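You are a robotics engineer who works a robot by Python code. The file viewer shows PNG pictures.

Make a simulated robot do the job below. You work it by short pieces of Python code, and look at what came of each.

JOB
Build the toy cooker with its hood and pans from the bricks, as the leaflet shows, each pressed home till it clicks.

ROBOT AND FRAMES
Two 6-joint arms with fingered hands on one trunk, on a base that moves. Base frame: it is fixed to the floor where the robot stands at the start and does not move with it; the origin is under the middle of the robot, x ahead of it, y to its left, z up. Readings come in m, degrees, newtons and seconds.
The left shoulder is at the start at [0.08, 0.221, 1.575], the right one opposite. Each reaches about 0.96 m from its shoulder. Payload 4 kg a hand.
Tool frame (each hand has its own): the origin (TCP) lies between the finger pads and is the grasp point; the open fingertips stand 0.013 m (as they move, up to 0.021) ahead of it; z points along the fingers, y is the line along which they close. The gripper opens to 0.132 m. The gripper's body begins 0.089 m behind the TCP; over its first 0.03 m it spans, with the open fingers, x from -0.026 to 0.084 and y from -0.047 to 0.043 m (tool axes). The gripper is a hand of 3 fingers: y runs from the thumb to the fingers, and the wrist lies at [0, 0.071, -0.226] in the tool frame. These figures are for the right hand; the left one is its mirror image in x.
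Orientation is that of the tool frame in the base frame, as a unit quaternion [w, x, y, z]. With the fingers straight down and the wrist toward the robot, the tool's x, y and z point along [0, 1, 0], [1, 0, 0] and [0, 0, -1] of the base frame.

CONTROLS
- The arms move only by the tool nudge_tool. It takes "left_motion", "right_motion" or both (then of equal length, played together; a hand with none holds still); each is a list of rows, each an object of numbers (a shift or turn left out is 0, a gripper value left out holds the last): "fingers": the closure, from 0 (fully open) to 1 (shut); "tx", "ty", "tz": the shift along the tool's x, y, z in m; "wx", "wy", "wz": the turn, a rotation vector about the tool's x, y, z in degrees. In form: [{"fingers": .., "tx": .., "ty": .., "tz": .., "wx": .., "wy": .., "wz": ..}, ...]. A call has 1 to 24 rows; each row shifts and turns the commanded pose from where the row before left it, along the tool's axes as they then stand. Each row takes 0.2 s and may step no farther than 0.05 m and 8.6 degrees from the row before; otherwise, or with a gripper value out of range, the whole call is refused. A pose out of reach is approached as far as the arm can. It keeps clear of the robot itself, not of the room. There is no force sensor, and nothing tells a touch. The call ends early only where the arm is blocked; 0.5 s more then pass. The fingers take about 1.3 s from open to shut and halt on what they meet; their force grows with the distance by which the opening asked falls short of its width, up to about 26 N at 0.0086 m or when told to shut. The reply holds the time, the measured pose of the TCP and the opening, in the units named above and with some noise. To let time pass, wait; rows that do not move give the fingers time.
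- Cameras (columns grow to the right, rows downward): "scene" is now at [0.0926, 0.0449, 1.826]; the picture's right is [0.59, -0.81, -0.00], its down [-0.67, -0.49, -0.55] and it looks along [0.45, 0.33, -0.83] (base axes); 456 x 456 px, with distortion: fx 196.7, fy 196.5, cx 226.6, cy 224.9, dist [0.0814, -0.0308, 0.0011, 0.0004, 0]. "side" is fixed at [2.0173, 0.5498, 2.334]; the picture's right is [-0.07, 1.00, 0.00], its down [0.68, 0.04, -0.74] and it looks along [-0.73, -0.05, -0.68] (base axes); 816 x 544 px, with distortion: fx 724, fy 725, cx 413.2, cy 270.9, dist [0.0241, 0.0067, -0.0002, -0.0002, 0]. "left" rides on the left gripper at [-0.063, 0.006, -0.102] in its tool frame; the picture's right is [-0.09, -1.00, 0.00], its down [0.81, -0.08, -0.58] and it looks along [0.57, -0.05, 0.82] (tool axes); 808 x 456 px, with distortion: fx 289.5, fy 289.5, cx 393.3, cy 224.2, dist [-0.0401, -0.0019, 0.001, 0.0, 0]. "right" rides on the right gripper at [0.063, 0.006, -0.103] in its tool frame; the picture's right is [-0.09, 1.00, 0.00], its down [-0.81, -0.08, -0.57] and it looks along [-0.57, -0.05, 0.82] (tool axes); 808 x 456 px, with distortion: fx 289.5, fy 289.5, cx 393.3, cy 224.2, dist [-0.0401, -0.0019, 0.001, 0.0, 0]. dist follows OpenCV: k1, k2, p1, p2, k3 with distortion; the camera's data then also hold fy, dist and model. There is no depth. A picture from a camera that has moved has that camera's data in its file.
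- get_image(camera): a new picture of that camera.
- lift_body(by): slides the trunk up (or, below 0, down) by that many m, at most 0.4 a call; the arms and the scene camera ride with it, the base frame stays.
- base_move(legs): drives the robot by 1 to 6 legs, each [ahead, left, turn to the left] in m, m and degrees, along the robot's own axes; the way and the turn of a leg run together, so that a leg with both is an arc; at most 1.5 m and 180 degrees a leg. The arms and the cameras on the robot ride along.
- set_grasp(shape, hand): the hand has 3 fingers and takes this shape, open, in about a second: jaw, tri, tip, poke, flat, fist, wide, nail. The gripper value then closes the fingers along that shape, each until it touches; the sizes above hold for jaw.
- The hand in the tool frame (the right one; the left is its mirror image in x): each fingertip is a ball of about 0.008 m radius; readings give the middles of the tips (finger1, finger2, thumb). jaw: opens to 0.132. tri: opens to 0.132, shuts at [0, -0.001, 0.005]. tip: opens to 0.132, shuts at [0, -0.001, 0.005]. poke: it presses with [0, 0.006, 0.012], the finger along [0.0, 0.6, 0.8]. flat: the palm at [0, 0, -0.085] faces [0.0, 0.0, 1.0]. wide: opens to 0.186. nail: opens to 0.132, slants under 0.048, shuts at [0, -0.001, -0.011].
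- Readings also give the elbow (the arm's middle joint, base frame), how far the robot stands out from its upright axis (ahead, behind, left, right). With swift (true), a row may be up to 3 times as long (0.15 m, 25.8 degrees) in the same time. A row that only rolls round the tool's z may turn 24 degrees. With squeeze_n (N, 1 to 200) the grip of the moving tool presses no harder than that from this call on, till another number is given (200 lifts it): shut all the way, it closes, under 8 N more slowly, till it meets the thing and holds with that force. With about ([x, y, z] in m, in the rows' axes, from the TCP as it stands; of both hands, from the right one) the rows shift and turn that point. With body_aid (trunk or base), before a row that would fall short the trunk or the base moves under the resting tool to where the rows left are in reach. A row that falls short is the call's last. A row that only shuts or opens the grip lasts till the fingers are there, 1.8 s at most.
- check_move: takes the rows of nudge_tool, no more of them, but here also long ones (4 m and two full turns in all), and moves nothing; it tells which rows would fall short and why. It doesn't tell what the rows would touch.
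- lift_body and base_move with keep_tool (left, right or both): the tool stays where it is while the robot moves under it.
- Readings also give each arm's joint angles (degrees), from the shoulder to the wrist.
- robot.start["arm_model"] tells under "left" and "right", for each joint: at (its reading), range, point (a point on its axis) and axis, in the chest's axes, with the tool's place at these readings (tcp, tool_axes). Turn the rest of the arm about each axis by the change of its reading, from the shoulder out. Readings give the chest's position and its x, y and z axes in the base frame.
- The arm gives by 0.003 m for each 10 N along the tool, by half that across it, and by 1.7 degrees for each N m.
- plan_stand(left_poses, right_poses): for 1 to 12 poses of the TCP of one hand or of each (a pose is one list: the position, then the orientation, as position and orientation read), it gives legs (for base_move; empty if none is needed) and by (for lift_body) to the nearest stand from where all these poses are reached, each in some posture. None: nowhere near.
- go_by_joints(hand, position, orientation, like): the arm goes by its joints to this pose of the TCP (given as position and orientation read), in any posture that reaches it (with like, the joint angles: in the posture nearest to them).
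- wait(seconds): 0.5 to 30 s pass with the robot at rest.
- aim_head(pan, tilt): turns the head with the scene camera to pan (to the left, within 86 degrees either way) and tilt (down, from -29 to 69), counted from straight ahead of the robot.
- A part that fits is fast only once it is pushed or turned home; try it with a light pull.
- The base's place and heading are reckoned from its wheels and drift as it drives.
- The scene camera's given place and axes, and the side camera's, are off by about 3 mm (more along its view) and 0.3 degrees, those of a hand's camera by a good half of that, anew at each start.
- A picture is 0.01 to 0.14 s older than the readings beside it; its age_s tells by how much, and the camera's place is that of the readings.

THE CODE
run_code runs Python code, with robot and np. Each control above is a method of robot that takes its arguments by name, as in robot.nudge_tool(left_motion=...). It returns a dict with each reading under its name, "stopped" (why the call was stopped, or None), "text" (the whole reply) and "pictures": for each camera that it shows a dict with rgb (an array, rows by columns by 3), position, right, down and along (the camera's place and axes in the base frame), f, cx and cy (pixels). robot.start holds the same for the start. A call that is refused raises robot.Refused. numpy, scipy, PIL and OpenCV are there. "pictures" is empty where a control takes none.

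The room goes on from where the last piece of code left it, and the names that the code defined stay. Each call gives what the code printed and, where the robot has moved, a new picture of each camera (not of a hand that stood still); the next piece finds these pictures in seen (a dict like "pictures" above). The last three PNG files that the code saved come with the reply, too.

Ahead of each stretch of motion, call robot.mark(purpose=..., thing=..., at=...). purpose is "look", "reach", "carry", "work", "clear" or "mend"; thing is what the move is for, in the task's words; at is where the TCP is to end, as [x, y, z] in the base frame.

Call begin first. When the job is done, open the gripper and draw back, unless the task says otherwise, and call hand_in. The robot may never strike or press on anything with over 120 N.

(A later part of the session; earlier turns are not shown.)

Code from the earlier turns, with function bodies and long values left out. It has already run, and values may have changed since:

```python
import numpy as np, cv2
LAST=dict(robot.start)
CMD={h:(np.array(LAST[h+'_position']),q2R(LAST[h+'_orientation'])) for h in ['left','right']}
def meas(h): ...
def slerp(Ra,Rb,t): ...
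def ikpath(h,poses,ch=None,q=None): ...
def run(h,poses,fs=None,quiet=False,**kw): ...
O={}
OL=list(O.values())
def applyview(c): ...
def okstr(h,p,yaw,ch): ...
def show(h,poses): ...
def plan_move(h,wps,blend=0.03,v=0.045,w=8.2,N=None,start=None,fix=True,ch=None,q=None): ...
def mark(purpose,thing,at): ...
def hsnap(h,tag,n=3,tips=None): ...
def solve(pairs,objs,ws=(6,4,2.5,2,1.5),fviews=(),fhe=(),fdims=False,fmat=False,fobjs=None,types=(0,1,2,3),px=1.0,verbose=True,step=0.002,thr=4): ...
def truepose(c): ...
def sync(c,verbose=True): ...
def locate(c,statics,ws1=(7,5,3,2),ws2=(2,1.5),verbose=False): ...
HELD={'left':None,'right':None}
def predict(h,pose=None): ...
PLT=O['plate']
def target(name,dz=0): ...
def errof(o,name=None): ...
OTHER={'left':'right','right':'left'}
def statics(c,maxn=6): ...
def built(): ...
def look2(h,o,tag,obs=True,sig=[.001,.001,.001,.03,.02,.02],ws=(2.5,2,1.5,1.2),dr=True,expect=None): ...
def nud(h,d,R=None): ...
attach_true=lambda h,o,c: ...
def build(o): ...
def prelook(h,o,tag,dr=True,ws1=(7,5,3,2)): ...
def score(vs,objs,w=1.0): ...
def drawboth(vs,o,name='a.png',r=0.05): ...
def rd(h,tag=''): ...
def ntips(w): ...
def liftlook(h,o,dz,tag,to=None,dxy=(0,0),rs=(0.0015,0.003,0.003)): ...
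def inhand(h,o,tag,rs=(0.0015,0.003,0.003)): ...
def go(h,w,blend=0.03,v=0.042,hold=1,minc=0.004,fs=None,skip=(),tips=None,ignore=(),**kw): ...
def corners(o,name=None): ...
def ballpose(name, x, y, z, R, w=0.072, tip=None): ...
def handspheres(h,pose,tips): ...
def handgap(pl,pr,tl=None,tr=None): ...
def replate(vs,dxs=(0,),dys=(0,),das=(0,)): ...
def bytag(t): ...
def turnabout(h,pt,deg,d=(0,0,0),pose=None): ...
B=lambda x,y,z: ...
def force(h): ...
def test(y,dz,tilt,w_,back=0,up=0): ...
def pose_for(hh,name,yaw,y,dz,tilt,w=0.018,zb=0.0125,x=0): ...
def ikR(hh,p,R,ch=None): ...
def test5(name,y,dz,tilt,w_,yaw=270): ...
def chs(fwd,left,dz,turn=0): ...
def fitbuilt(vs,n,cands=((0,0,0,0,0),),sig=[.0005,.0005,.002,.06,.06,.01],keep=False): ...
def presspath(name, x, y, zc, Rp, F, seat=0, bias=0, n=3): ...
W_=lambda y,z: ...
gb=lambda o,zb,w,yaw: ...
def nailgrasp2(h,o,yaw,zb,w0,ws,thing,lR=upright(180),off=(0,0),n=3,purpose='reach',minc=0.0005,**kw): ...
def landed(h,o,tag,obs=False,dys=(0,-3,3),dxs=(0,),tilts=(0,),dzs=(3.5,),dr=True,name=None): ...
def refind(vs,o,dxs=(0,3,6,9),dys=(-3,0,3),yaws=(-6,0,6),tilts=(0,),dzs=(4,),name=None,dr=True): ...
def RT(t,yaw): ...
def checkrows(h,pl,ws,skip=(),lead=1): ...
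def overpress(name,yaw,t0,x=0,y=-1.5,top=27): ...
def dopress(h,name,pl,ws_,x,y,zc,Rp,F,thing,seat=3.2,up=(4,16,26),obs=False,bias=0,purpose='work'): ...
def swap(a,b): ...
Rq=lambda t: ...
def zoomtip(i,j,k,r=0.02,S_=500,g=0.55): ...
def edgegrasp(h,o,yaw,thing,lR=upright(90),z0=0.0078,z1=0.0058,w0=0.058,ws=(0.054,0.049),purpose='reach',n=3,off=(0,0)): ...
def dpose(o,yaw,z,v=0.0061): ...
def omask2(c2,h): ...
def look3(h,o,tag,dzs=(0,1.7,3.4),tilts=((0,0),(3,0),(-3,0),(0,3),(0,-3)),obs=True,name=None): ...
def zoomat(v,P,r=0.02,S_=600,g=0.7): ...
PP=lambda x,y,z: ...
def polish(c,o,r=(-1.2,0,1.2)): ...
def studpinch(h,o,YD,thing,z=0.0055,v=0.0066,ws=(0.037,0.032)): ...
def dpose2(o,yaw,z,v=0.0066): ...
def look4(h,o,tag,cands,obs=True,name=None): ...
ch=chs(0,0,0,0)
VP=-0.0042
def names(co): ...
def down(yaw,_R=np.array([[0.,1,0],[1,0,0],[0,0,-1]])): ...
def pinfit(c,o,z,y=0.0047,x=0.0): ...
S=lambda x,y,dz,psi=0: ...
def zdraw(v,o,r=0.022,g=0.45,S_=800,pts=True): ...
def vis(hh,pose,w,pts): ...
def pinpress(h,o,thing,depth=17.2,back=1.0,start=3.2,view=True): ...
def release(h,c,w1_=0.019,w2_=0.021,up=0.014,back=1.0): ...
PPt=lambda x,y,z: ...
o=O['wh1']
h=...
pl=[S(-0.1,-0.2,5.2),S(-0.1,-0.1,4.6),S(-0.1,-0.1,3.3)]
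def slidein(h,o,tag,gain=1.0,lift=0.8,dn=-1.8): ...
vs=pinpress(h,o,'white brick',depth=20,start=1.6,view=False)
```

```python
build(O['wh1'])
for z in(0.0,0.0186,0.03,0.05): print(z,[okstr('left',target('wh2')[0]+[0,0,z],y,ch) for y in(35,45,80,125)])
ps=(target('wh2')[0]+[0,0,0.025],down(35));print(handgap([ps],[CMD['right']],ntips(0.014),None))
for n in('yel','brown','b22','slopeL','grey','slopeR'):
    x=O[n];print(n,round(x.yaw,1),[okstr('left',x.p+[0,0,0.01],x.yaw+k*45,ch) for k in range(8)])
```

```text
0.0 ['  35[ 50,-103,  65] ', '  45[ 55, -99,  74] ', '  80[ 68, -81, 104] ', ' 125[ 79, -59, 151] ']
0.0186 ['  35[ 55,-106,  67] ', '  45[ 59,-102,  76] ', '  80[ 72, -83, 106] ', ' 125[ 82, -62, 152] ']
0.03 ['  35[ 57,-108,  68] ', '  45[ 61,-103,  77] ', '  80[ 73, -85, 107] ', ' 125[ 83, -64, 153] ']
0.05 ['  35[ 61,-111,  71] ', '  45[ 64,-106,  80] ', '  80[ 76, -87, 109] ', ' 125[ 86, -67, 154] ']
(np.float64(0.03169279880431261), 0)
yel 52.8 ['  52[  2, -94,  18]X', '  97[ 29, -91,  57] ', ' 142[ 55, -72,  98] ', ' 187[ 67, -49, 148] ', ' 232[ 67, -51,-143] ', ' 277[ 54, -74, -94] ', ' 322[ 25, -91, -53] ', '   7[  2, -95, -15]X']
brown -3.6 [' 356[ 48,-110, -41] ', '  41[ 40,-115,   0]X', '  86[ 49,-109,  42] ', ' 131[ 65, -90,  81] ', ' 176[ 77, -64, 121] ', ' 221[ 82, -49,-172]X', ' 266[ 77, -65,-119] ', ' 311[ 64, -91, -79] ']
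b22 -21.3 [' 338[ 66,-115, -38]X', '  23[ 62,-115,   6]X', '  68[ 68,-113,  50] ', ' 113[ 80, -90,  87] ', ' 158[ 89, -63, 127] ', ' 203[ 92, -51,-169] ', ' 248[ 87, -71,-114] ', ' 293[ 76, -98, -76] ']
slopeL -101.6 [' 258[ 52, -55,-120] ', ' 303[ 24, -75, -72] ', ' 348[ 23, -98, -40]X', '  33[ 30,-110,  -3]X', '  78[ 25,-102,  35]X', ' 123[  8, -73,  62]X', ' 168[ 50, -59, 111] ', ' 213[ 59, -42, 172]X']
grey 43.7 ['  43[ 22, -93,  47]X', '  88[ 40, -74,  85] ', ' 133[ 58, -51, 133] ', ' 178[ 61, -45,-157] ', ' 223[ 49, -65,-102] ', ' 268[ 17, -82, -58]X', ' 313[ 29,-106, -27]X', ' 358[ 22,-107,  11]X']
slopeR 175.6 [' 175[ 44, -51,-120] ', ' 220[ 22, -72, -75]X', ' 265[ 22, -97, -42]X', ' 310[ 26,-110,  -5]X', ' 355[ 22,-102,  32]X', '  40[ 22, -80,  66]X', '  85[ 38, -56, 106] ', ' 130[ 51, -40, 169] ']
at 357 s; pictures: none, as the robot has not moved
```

```python
rl,fl=release(h,vs[0],0.0175,0.018,back=1.5)
o=O['wh2'];YD=o.yaw+45;hv=dpose(o,YD,0.0185+0.028,VP)
pl=rl+plan_move(h,[(rl[-1][0]+[0.008,0.035,0.012],rl[-1][1]),(hv[0]+[-0.012,-0.04,0.025],hv[1]),hv],start=rl[-1],v=0.04);pl+=[pl[-1]];fl+=[None]*(len(pl)-len(fl))
show(h,pl);c1=checkrows(h,pl[4:],[0.018]*(len(pl)-4));print(handgap(pl,[CMD['right']]*len(pl)))
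if c1>0.003 and ikpath(h,pl)[1].max()<5e-4:
    mark('reach','white brick',hv[0]);run(h,pl,fl);c=prelook(h,o,'wh2 hover')
```

```text
left 15 rows; max err 0.0000 q4 min 67 q6 min -65.0 q7 [151. 132.] bad rows [] z min 0.938
rows clear: wh1 9.1 T0.0.00@0 w18 | pan2 23.1 f0.0.00@0 w18 | wh2 25.3 T0.0.00@9 w18 | cream1 28.3 T0.0.00@0 w18 ik 1e-05
(np.float64(0.05760048864501706), 4)
left t=361.2 pos [0.7298 0.437  0.9375] err mm [-1.  -0.6 -0.3] rot err [-0.1   0.21  0.18] grip 0.0173 q [-10.8, 20.6, 0.0, 70.6, 27.8, -61.3, 133.5] chest z 1.5341 stopped None
wh2 hover/wh2:248/287 0.21 |
wh2 [0.7274 0.4402 0.8913] yaw 96.27 moved mm [-0.2 -0.  -0. ] deg -0.1 dl [-0.5 -0.1  0.9  0.1 -0.2 -0.2]
true-cmd mm [-0.05 -0.1   1.42] deg [0.02 0.2  0.16] | true-meas [0.99 0.48 1.69]
at 361 s; pictures: scene, left, side, a.png
```

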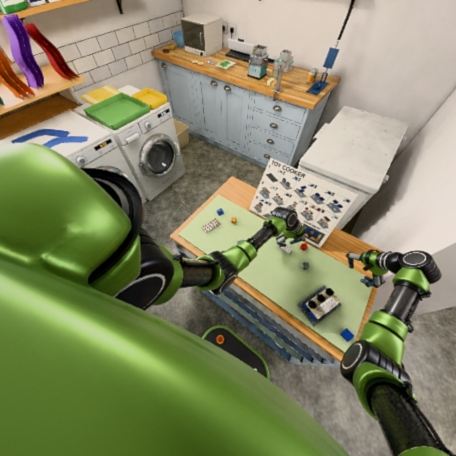

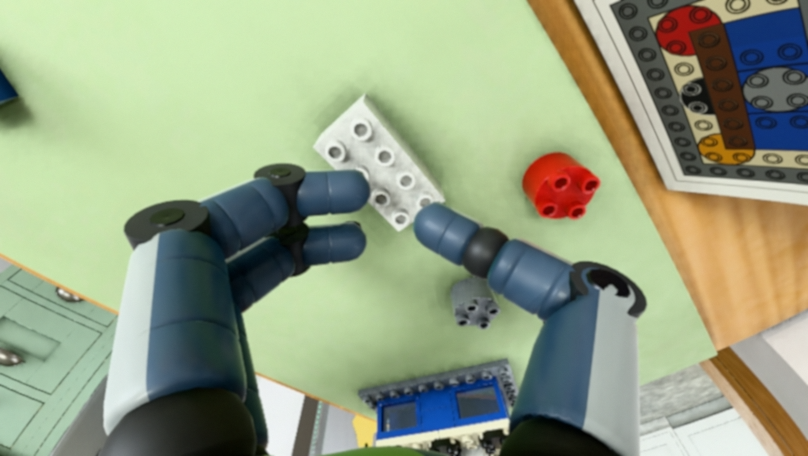

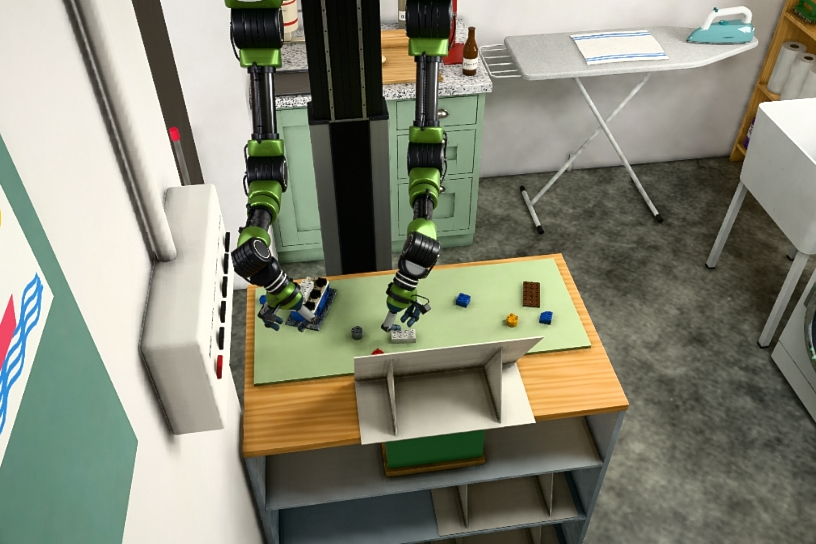

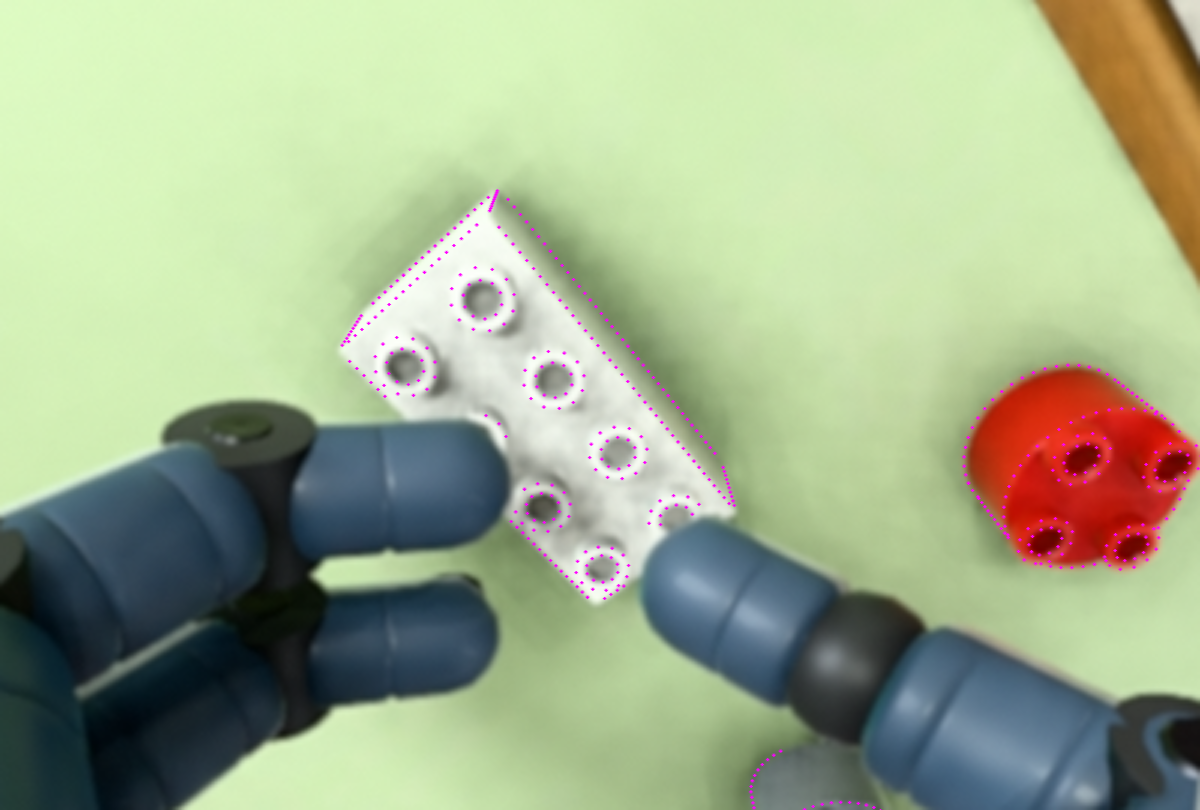

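```python
YD=o.yaw+45
studpinch(h,o,YD,'white brick',z=0.0128+0.0060,v=-0.0044,ws=(0.013,0.0065))
if 0.0095<LAST[h+'_grip_width']<0.0152:
    c=liftlook(h,o,0.03,'wh2 lifted',to=('white brick',target('wh2')[0]+[0,0,0.0186]),dxy=(-0.002,-0.004))
```

```text
closed t 363.20 w 15.6 err(tool) [-1.7 -0.7  0.4] z above mat 18.4 [[-11.9, 13.9, -12.3], [11.6, 14.6, -11.8], [0.0, -14.4, -14.8]]
at 363 s; pictures: scene, left, side
```

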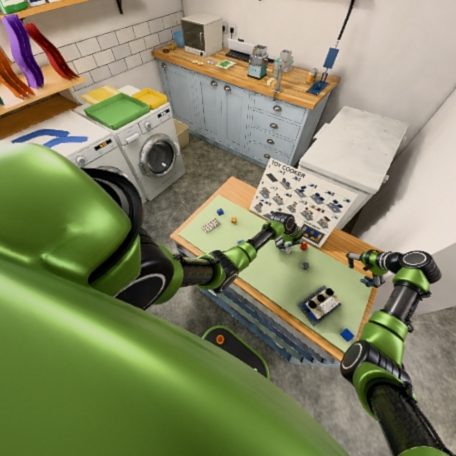

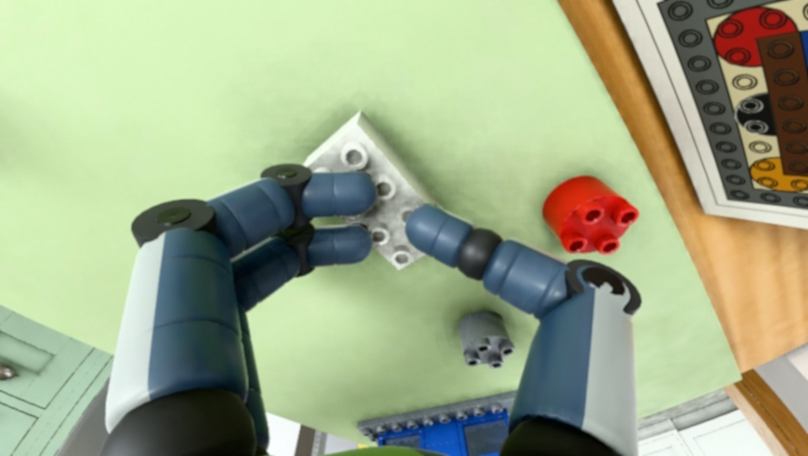

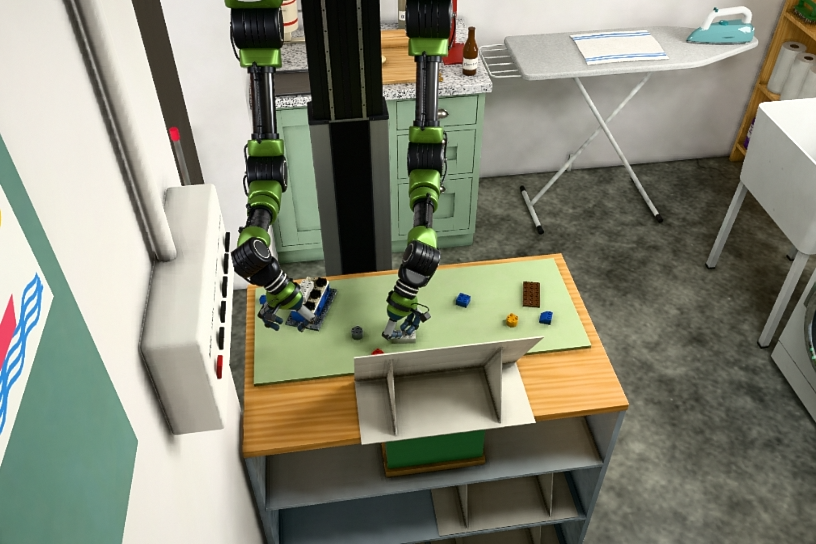

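```python
def liftlook2(h,o,dz,tag,to=None,dxy=(0,0),rs=(0.0015,0.003,0.003)):
    p_,R_=CMD[h];pm,Rm=meas(h);HELD[h]=(o,Rm.T@(o.p-pm),Rm.T@o.R);o.state='held'
    if to is not None: mark('carry',*to)
    run(h,[(p_+np.r_[np.array(dxy)*t*t,dz*t],R_) for t in (0.04,0.07,0.25,0.65,1.0)],quiet=True);rd(h,'lifted')
    return inhand(h,o,tag,rs)
c=liftlook2(h,o,0.03,'wh2 lifted',to=('white brick',target('wh2')[0]+[0,0,0.0186]),dxy=(-0.002,-0.004))
```

```text
lifted t 364.70 w 15.2 err(tool) [-1.6  0.2 -0.6] z above mat 49.4 [[-11.9, 13.9, -12.3], [11.6, 14.6, -11.8], [0.0, -14.4, -14.8]]
wh2 lifted/wh2:183/188 0.20 |
wh2 in tool mm [ 1.05  4.06 18.76] z-axis tilt [0.21 0.04] yaw 135.92
score 0.47 above mat 30.6
tips in brick frame [array([16.2, -2. , 31. ]), array([-0.2, 14.8, 30.6]), array([-12. , -14.1,  33.5])] tool-cmd [0. 0. 0.]
at 365 s; pictures: scene, left, side, a.png
```

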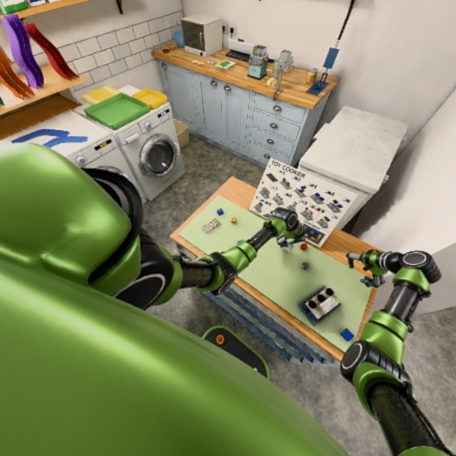

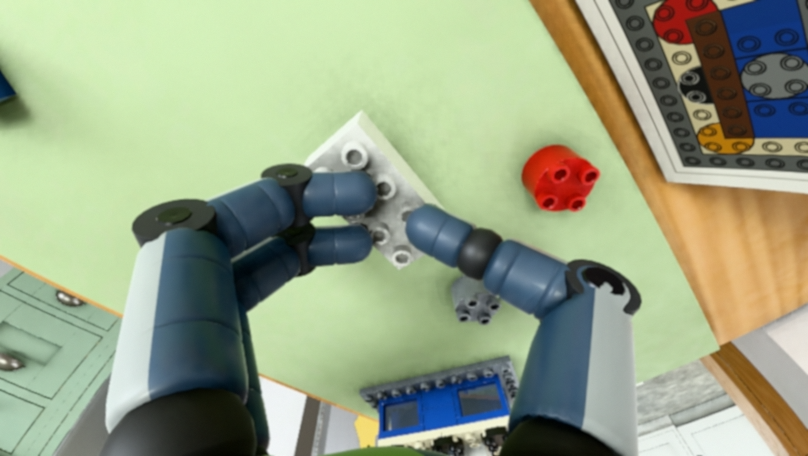

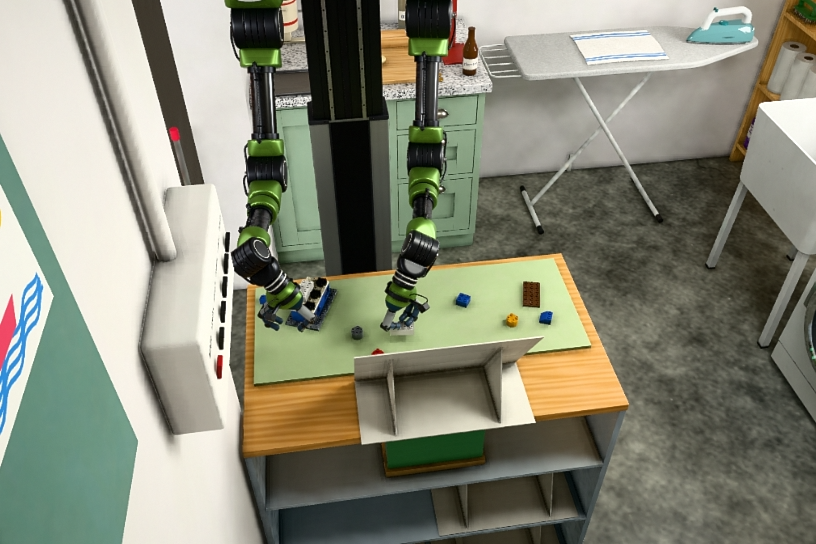

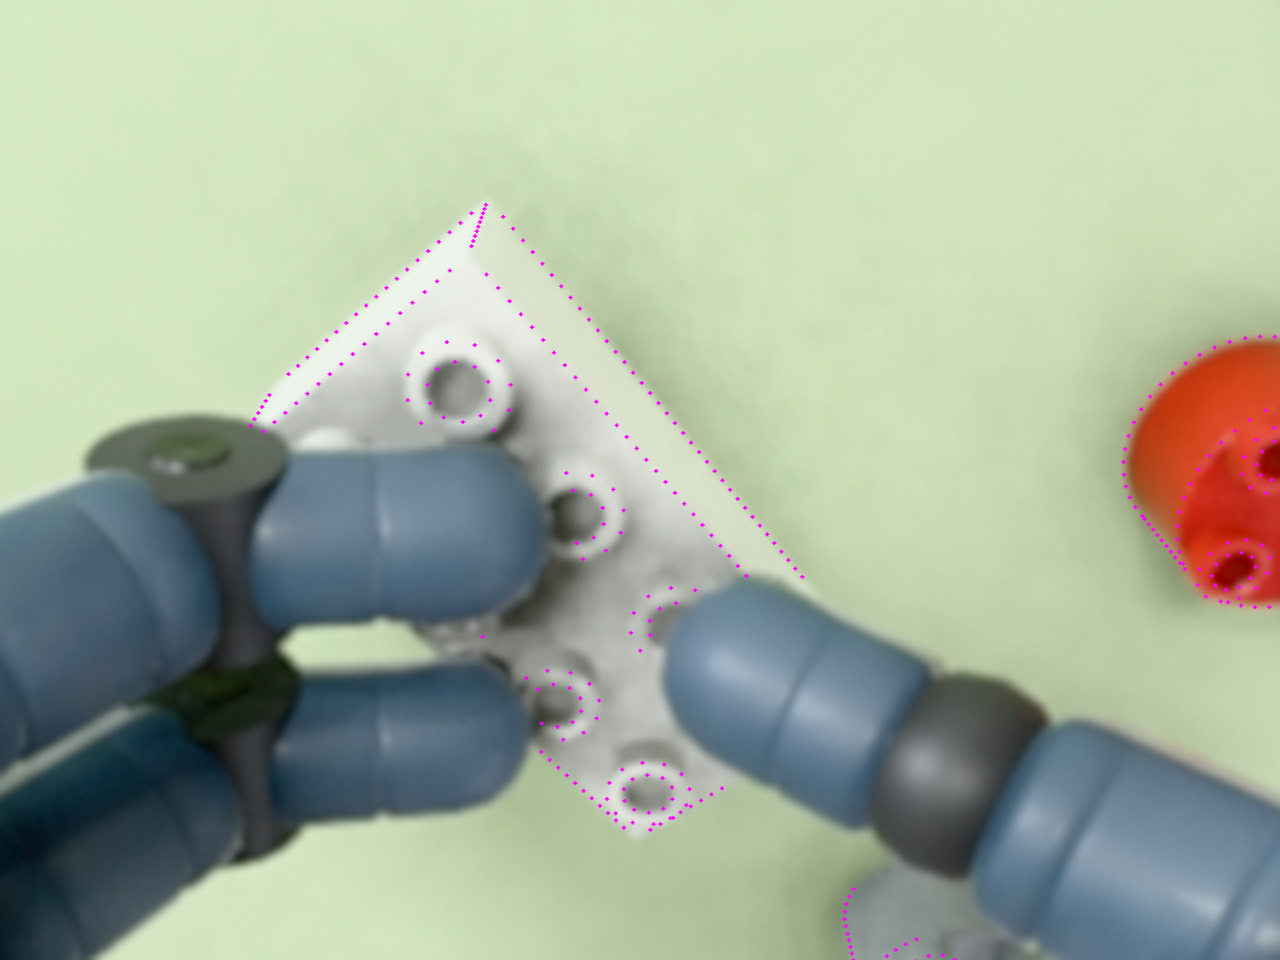

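```python
YL=PLT.yaw+45
hv=S(0,0,9);pa,Ra=CMD[h]
w=[(pa+[-0.03,-0.07,0.055],slerp(Ra,hv[1],0.28)),(hv[0]+[0.002,0.03,0.018],slerp(Ra,hv[1],0.93)),hv]
pl=plan_move(h,w,blend=0.025,v=0.036);print(handgap(pl,[CMD['right']]*len(pl)))
if handgap(pl,[CMD['right']]*len(pl))[0]>0.02:
    ok=go(h,w,minc=0.003,v=0.036,blend=0.025)
    if ok: vs=look2(h,o,'wh2 hover slot',sig=[.001,.001,.001,.015,.015,.02])
```

```text
(np.float64(0.031468310399965754), 13)
left 15 rows; max err 0.0000 q4 min 57 q6 min -108.7 q7 [130.  70.] bad rows [] z min 0.950
clear mm: wh1 4.8 held@13.0 | pan2 17.6 held@13.0 | pan1 17.6 held@13.0 | pan3 17.6 held@13.0
left t=368.4 pos [0.6251 0.1542 0.9878] err mm [ 2.4 -2.2 -1.6] rot err [0.11 0.   0.36] grip 0.0152 q [-40.0, 34.1, 0.0, 57.2, 37.0, -107.2, 70.7] chest z 1.5354 stopped None
wh2 hover slot/wh2:153/190 0.25 | wh2 hover slot/plate:489/530 0.48 | wh2 hover slot obs/wh2:141/170 0.52 | wh2 hover slot obs/plate:514/528 0.21 |
ERR (array([ 2.74, -2.84,  7.62]), array([0.43, 0.24, 0.88])) sd [0.17 0.25 0.2 ] | plate [0.6273 0.1766 0.8913] -10.26 | tool-cmd (plate axes) [ 1.76 -2.17 -1.03] in tool [ 1.35  4.2  19.12]
at 368 s; pictures: scene, left, side, a.png
```

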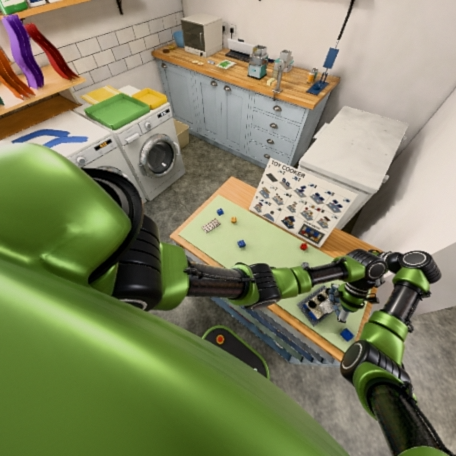

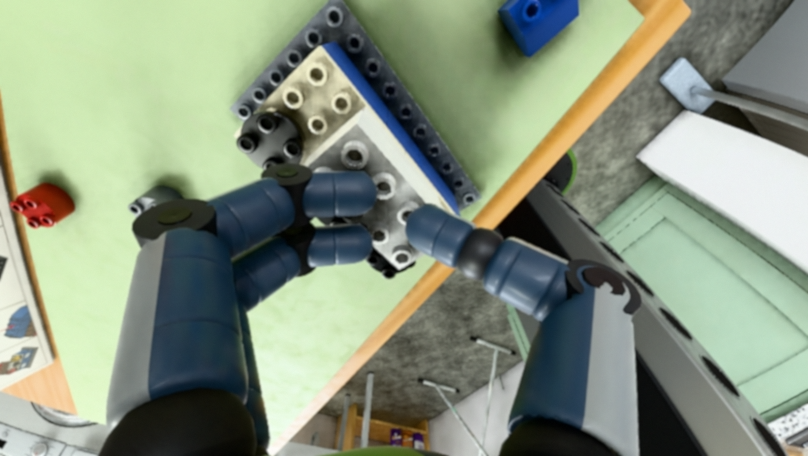

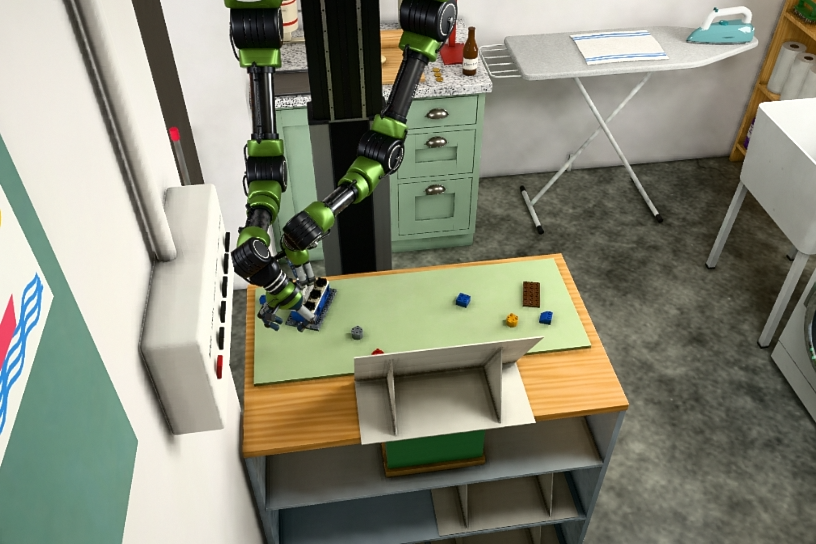

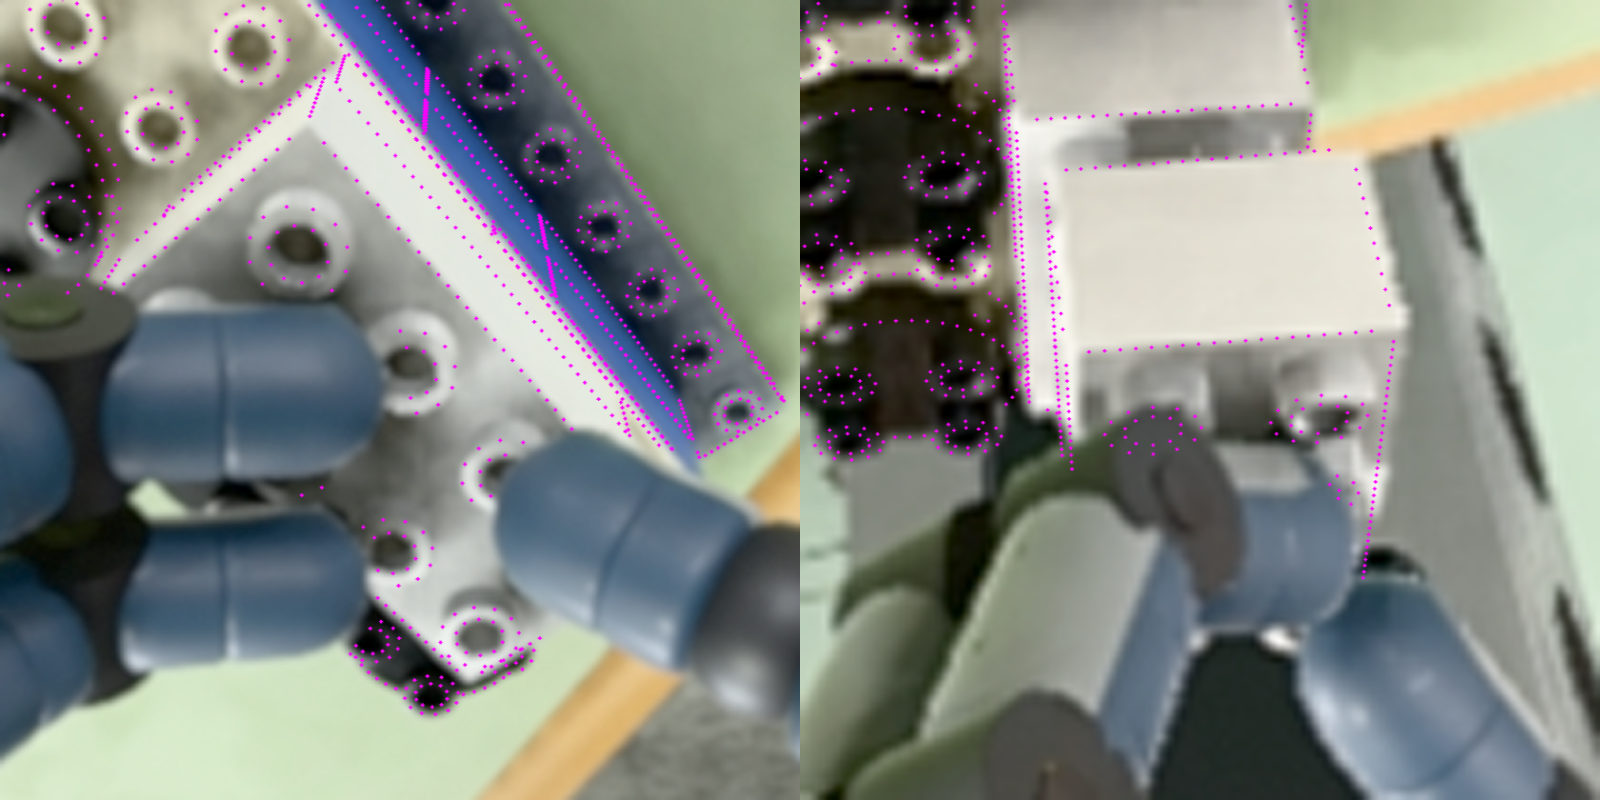

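```python
def look5(h,o,tag,sig=[.0006,.0006,.0006,.01,.01,.015],r=(-0.0015,0,0.0015),obs=True):
    # camera places by a small search on the built parts, the held part from its place in the hand, then all together
    c=hsnap(h,tag);vs=[c]
    if obs: c2=hsnap(OTHER[h],tag+' obs');c2['mask']=c2['mask']|omask2(c2,h);vs.append(c2)
    predict(h,meas(h))
    for v in vs:
        v['st']=statics(v);B=built()+v['st'];best=None;d0=v['dl'].copy()
        for d in [(0,0,0)]+[tuple(s*np.eye(3)[k]) for k in range(3) for s in(r[0],r[2])]:
            v['dl']=d0.copy();v['dl'][:3]+=d;applydl(v);locate(v,B,ws1=(4,2.5));s_=score([v],built(),0.7)
            if best is None or s_>best[0]: best=(s_,v['dl'].copy())
        v['dl']=best[1];applydl(v);print(v['cam'],'score %.2f'%best[0],(v['dl']*1000).round(1))
    predict(h,truepose(c));sp=(o.p.copy(),o.R.copy(),sig,o.R.copy())
    solve([(v,[o]) for v in vs],OL,ws=(3,2),fobjs={o:sp},types=(0,3),verbose=False)
    s=solve([(v,[o]+built()+v['st']) for v in vs],OL,ws=(1.5,1.2),fviews=vs,fobjs={o:sp,PLT:None},verbose=False)
    solve([(v,[o,PLT]) for v in vs],OL,ws=(1.2,),fobjs={o:(o.p.copy(),o.R.copy(),[1e-6]*6,np.eye(3))})
    p,R=truepose(c);print('ERR',errof(o),'| plate',PLT.p,round(PLT.yaw,2),'| tool-cmd',(PLT.R.T@(p-CMD[h][0])*1000).round(2),'in tool',(R.T@(o.p-p)*1000).round(2));drawboth(vs,o);return vs
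```

```text
at 368 s; pictures: none, as the robot has not moved
```

```python
applydl=applyview
vs=look5(h,o,'wh2 hover slot b')
```

```text
left score 0.60 [ 1.4 -0.6 -0.2 -1.1  1.1 -0.7]
right score 0.78 [ 0.7 -0.7 -0.6  1.3 -2.  -1.7]
wh2 hover slot b/wh2:158/190 0.26 | wh2 hover slot b/plate:485/530 0.41 | wh2 hover slot b obs/wh2:137/141 0.23 | wh2 hover slot b obs/plate:512/526 0.20 |
ERR (array([ 2.81, -3.77,  7.68]), array([0.2 , 0.28, 0.66])) | plate [0.6273 0.1771 0.8913] -10.2 | tool-cmd [ 1.73 -2.41 -1.15] in tool [ 1.18  4.08 18.94]
at 368 s; pictures: a.png
```

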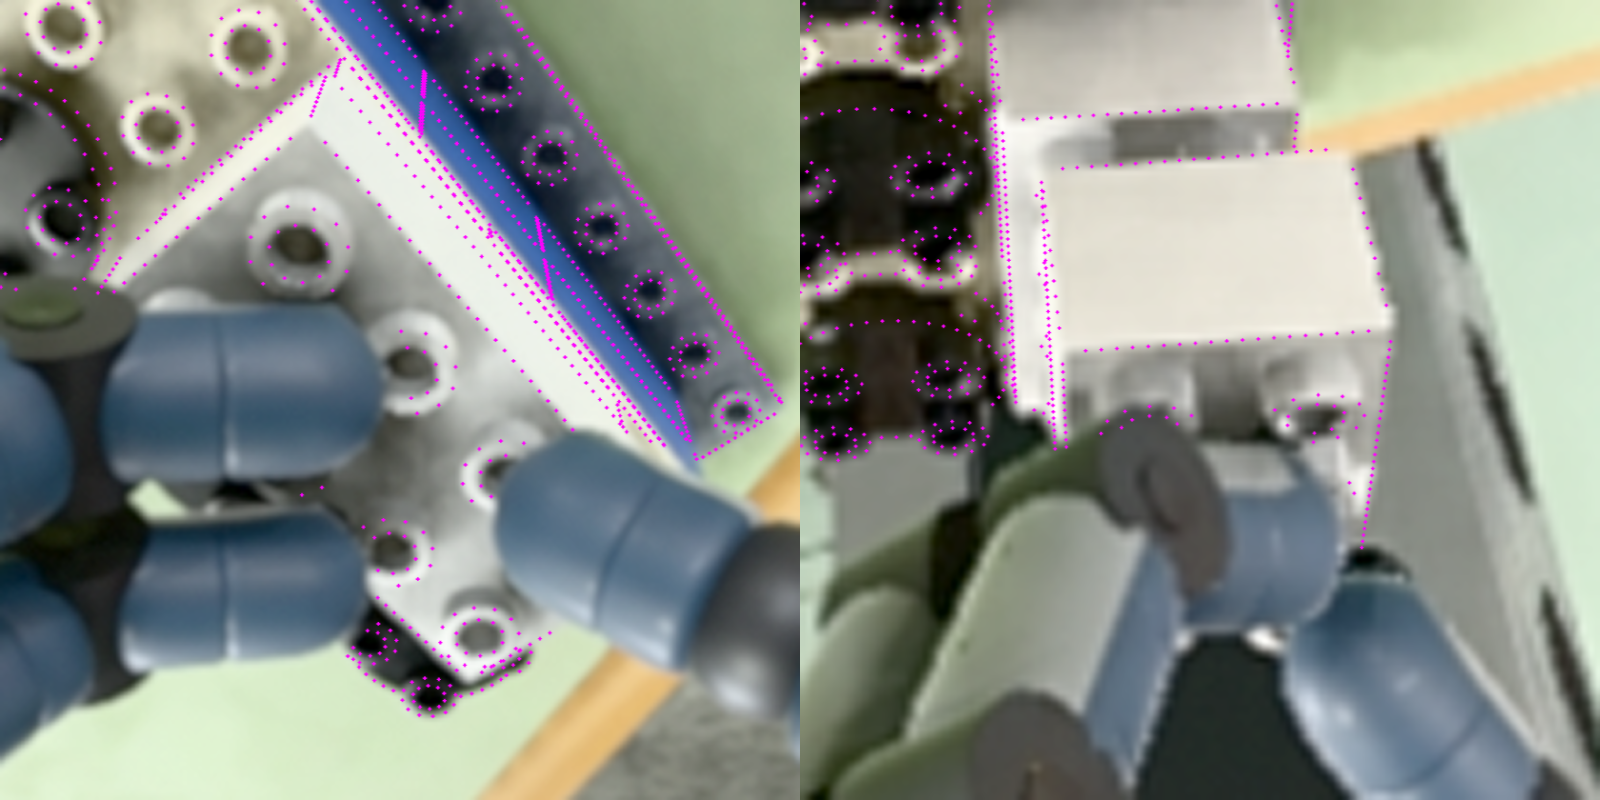

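```python
def synck(c,g=0.5):
    h=c['cam'];p,R=truepose(c);p0_,Rq=CMD[h];CMD[h]=(p0_+g*(p-p0_),slerp(Rq,R,max(g,0.7)))
attach_true(h,o,vs[0]);synck(vs[0],0.55)
pl=[S(0.7,-1,7.3),S(0,0,6.0),S(0,0,5.6)];run(h,pl,quiet=True);rd(h)
vs=look5(h,o,'wh2 low')
```

```text
t 369.20 w 15.2 err(tool) [-0.9  2.3  1. ] z above mat 93.9 [[-11.9, 13.9, -12.3], [11.6, 14.6, -11.8], [0.0, -14.4, -14.8]]
left score 0.61 [ 1.3 -0.3 -0.8  0.3 -0.   0.5]
right score 0.76 [ 0.2 -0.6 -0.2  1.1 -1.6 -1.1]
wh2 low/wh2:178/190 0.19 | wh2 low/plate:470/508 0.41 | wh2 low obs/wh2:129/130 0.25 | wh2 low obs/plate:510/524 0.20 |
ERR (array([ 0.1 , -0.09,  5.36]), array([-0.14,  0.19,  0.14])) | plate [0.6274 0.1773 0.8913] -10.11 | tool-cmd [ 0.23  0.17 -0.27] in tool [ 1.21  4.   18.91]
at 369 s; pictures: scene, left, side, a.png
```

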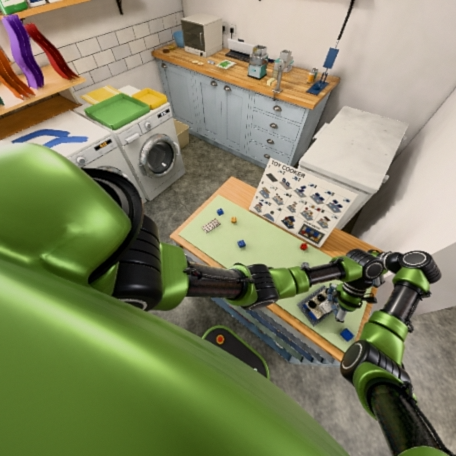

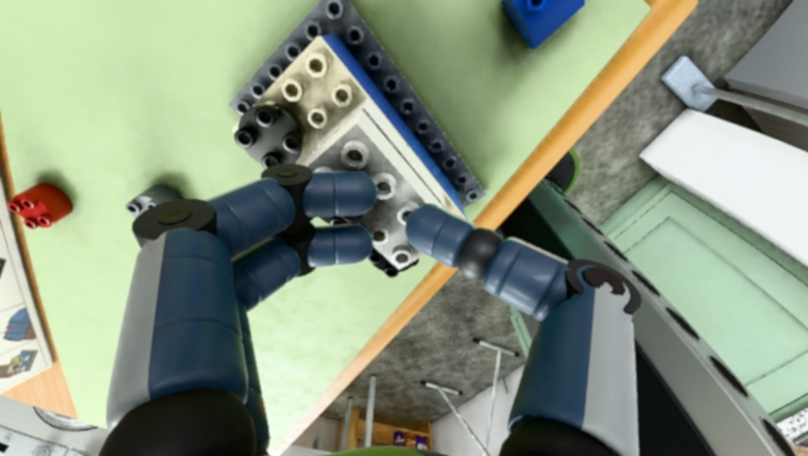

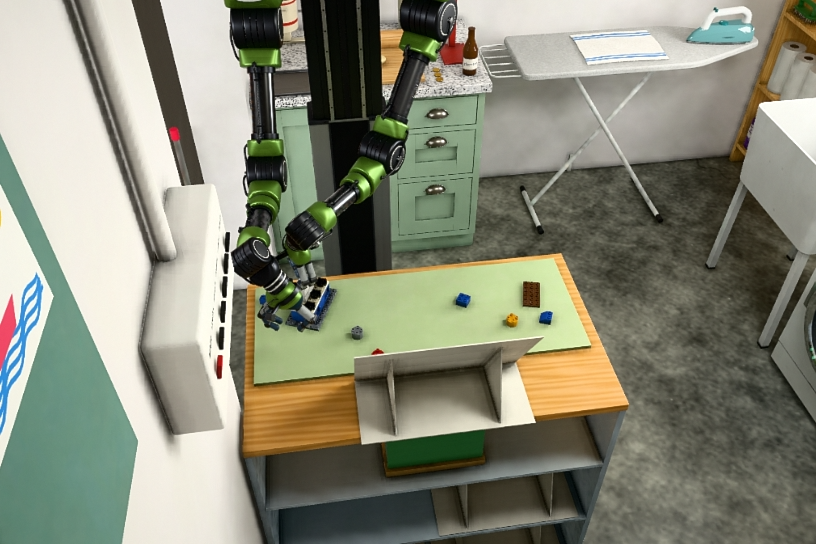

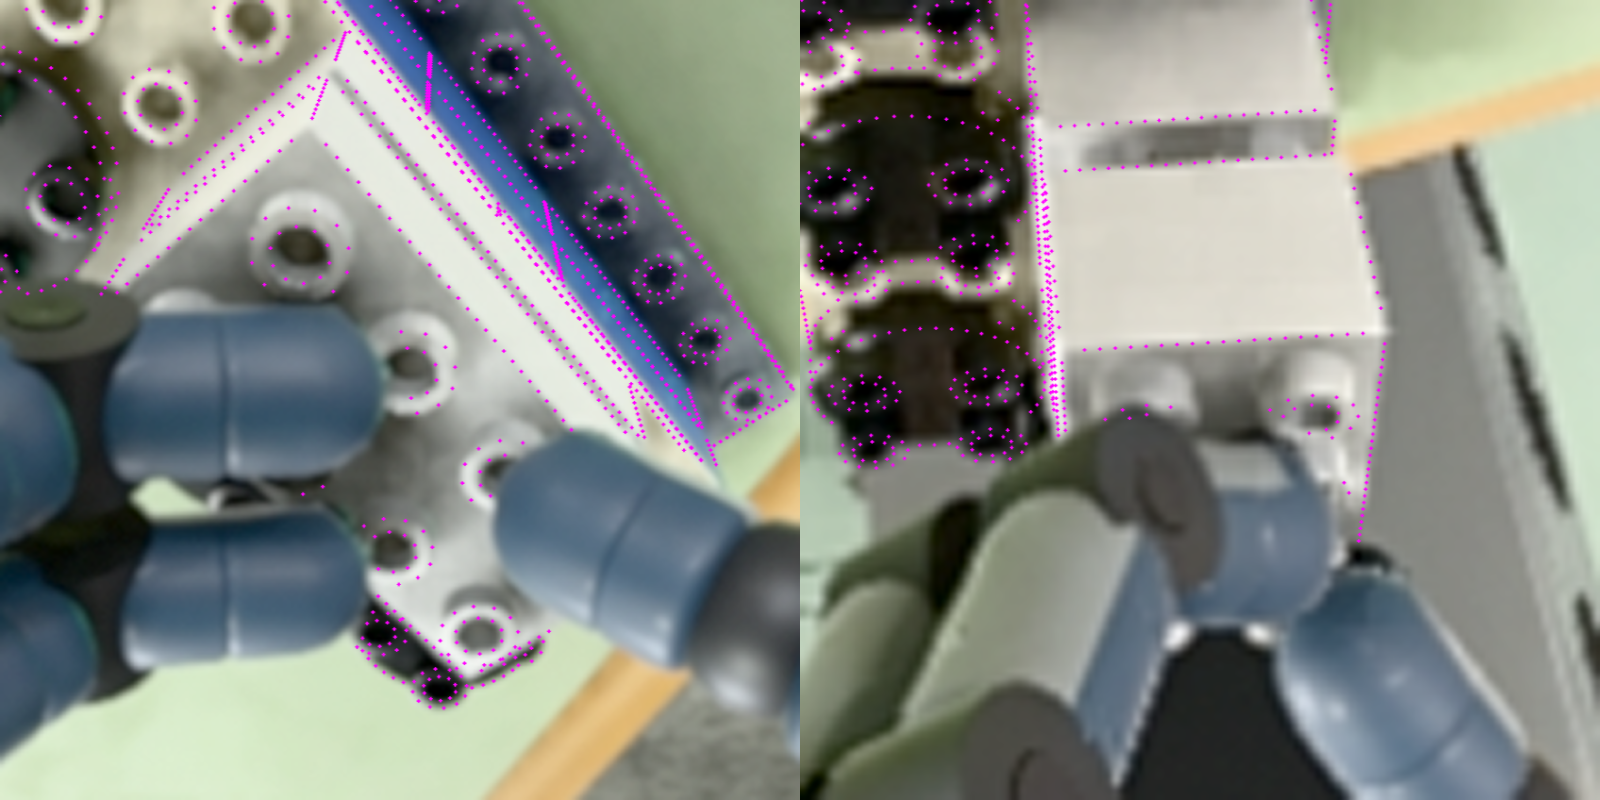

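```python
pl=[nud(h,[-0.05,0.05,-1.6]),nud(h,[-0.1,0.1,-3.6])];run(h,pl,quiet=True);rd(h)
vs=look5(h,o,'wh2 set')
```

```text
t 369.80 w 14.3 err(tool) [-0.5  2.2 -1.2] z above mat 92.5 [[-11.8, 13.5, -10.9], [11.6, 14.6, -11.8], [0.0, -15.3, -12.7]]
left score 0.59 [ 1.7 -0.1 -0.1 -0.9 -1.   0.3]
right score 0.76 [ 0.3 -0.5 -0.3  1.1 -1.5 -0.5]
wh2 set/wh2:172/187 0.30 | wh2 set/plate:462/504 0.45 | wh2 set obs/wh2:122/123 0.27 | wh2 set obs/plate:525/532 0.21 |
ERR (array([-0.39, -0.09,  3.79]), array([ 0.35, -0.11, -0.11])) | plate [0.6278 0.1775 0.8913] -10.0 | tool-cmd [0.22 0.25 1.84] in tool [ 1.32  4.09 18.98]
at 370 s; pictures: scene, side, a.png
```

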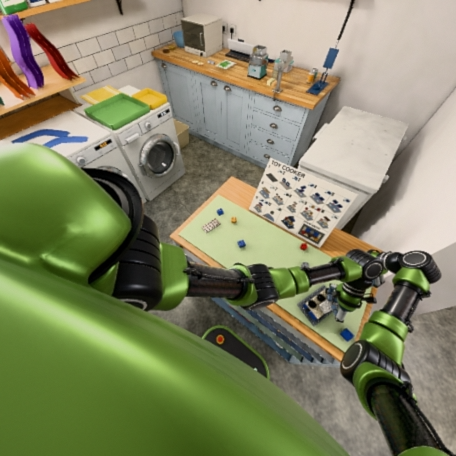

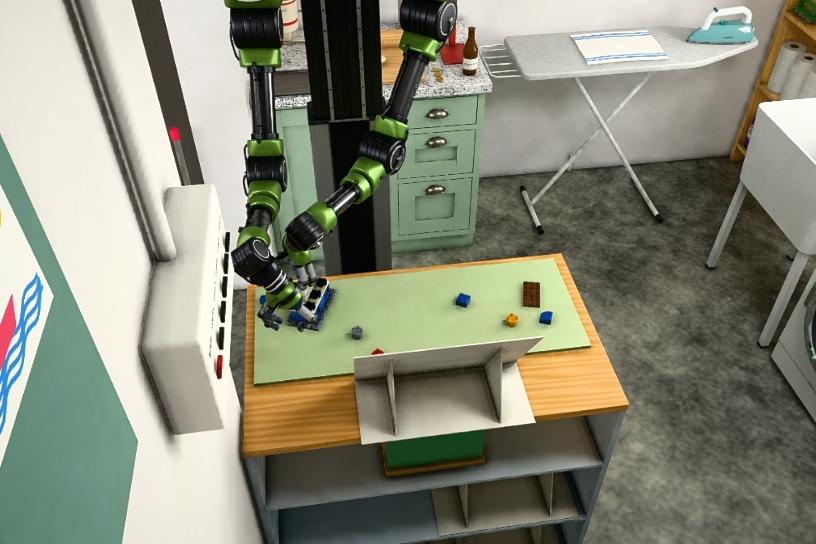

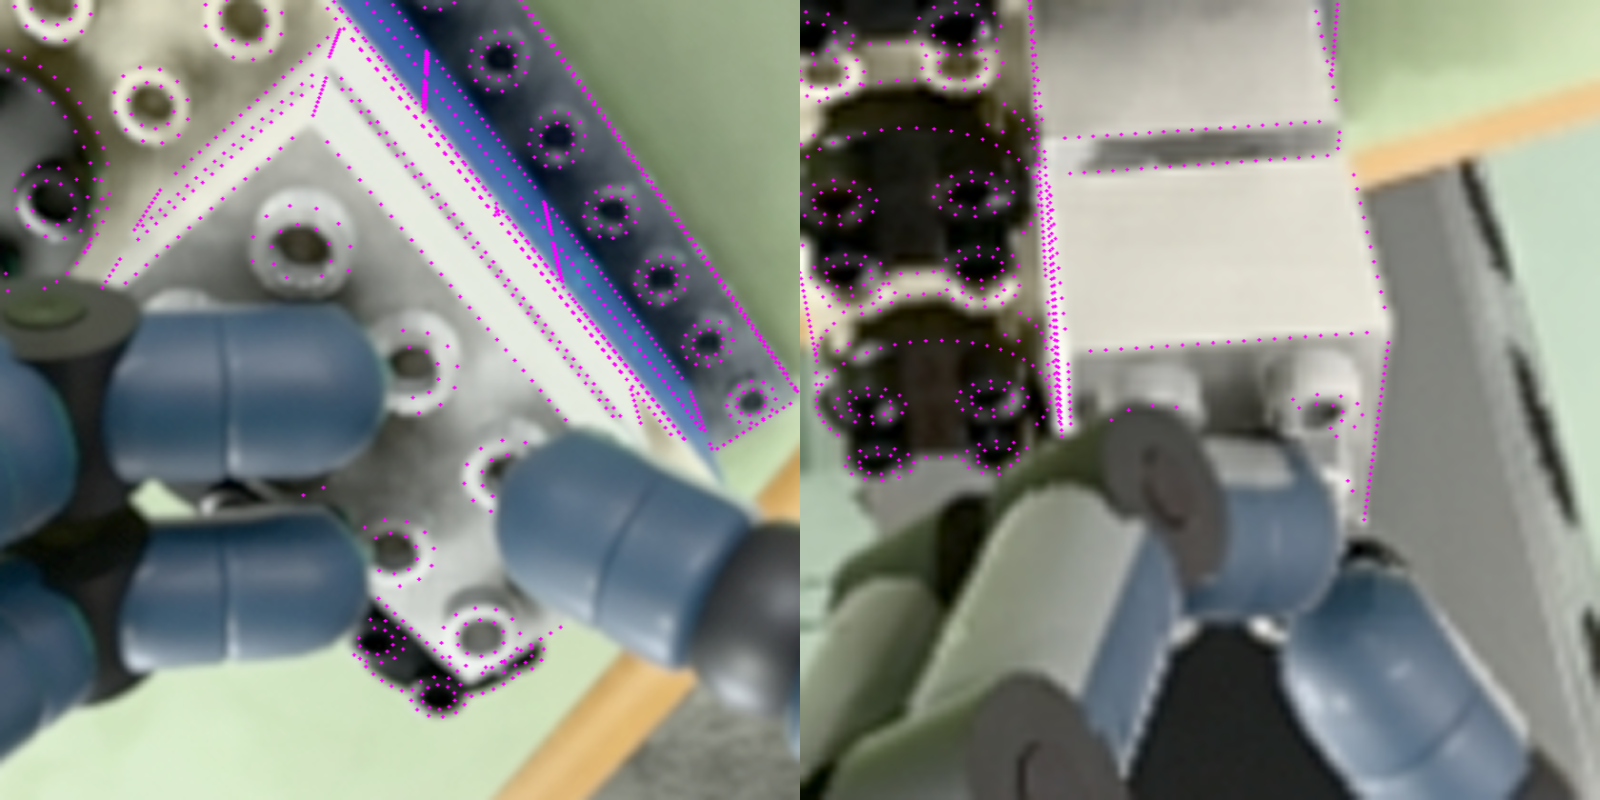

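```python
def two(h,tag):
    c=hsnap(h,tag);c2=hsnap(OTHER[h],tag+' obs');c2['mask']=c2['mask']|omask2(c2,h);return [c,c2]
CMD[h]=(CMD[h][0]-PLT.R@np.array([0.0002,0,0]),CMD[h][1])
pl0=CMD[h]
vs=pinpress(h,o,'white brick',depth=20,start=1.9,view=False);drawboth(vs,o)
```

```text
t 371.00 w 16.2 err(tool) [  0.2   1.1 -16.4] z above mat 85.8 [[-12.3, 3.0, -17.6], [11.7, 18.0, -14.0], [0.0, -11.8, -17.6]]
F 55
search plate 0.74 [0.6279 0.1776 0.8913] -10.0
plate [0.6279 0.1776 0.8913] -9.98 score 0.75
tips rel slot [array([  6.4, -12.7,  32.2]), array([-0.2, 14.8, 28.4]), array([-12.7, -14.7,  31.9])]
true-cmd [-0.6 -1.2 15.4]
  cand (0, 0, 0, 0, 0) (array([-0.03, -0.01,  0.18]), array([0.09, 0.01, 0.02])) score 0.82
  cand (0, 1.6, 0, 0, 0) (array([-0.03, -0.01,  0.18]), array([0.1 , 0.01, 0.02])) score 0.82
  cand (0, 3.2, 0, 0, 0) (array([-0.01,  0.01,  3.22]), array([0.25, 0.8 , 0.02])) score 0.33
best wh2 (array([-0.03, -0.01,  0.18]), array([0.09, 0.01, 0.02]))
at 371 s; pictures: scene, left, side, a.png
```

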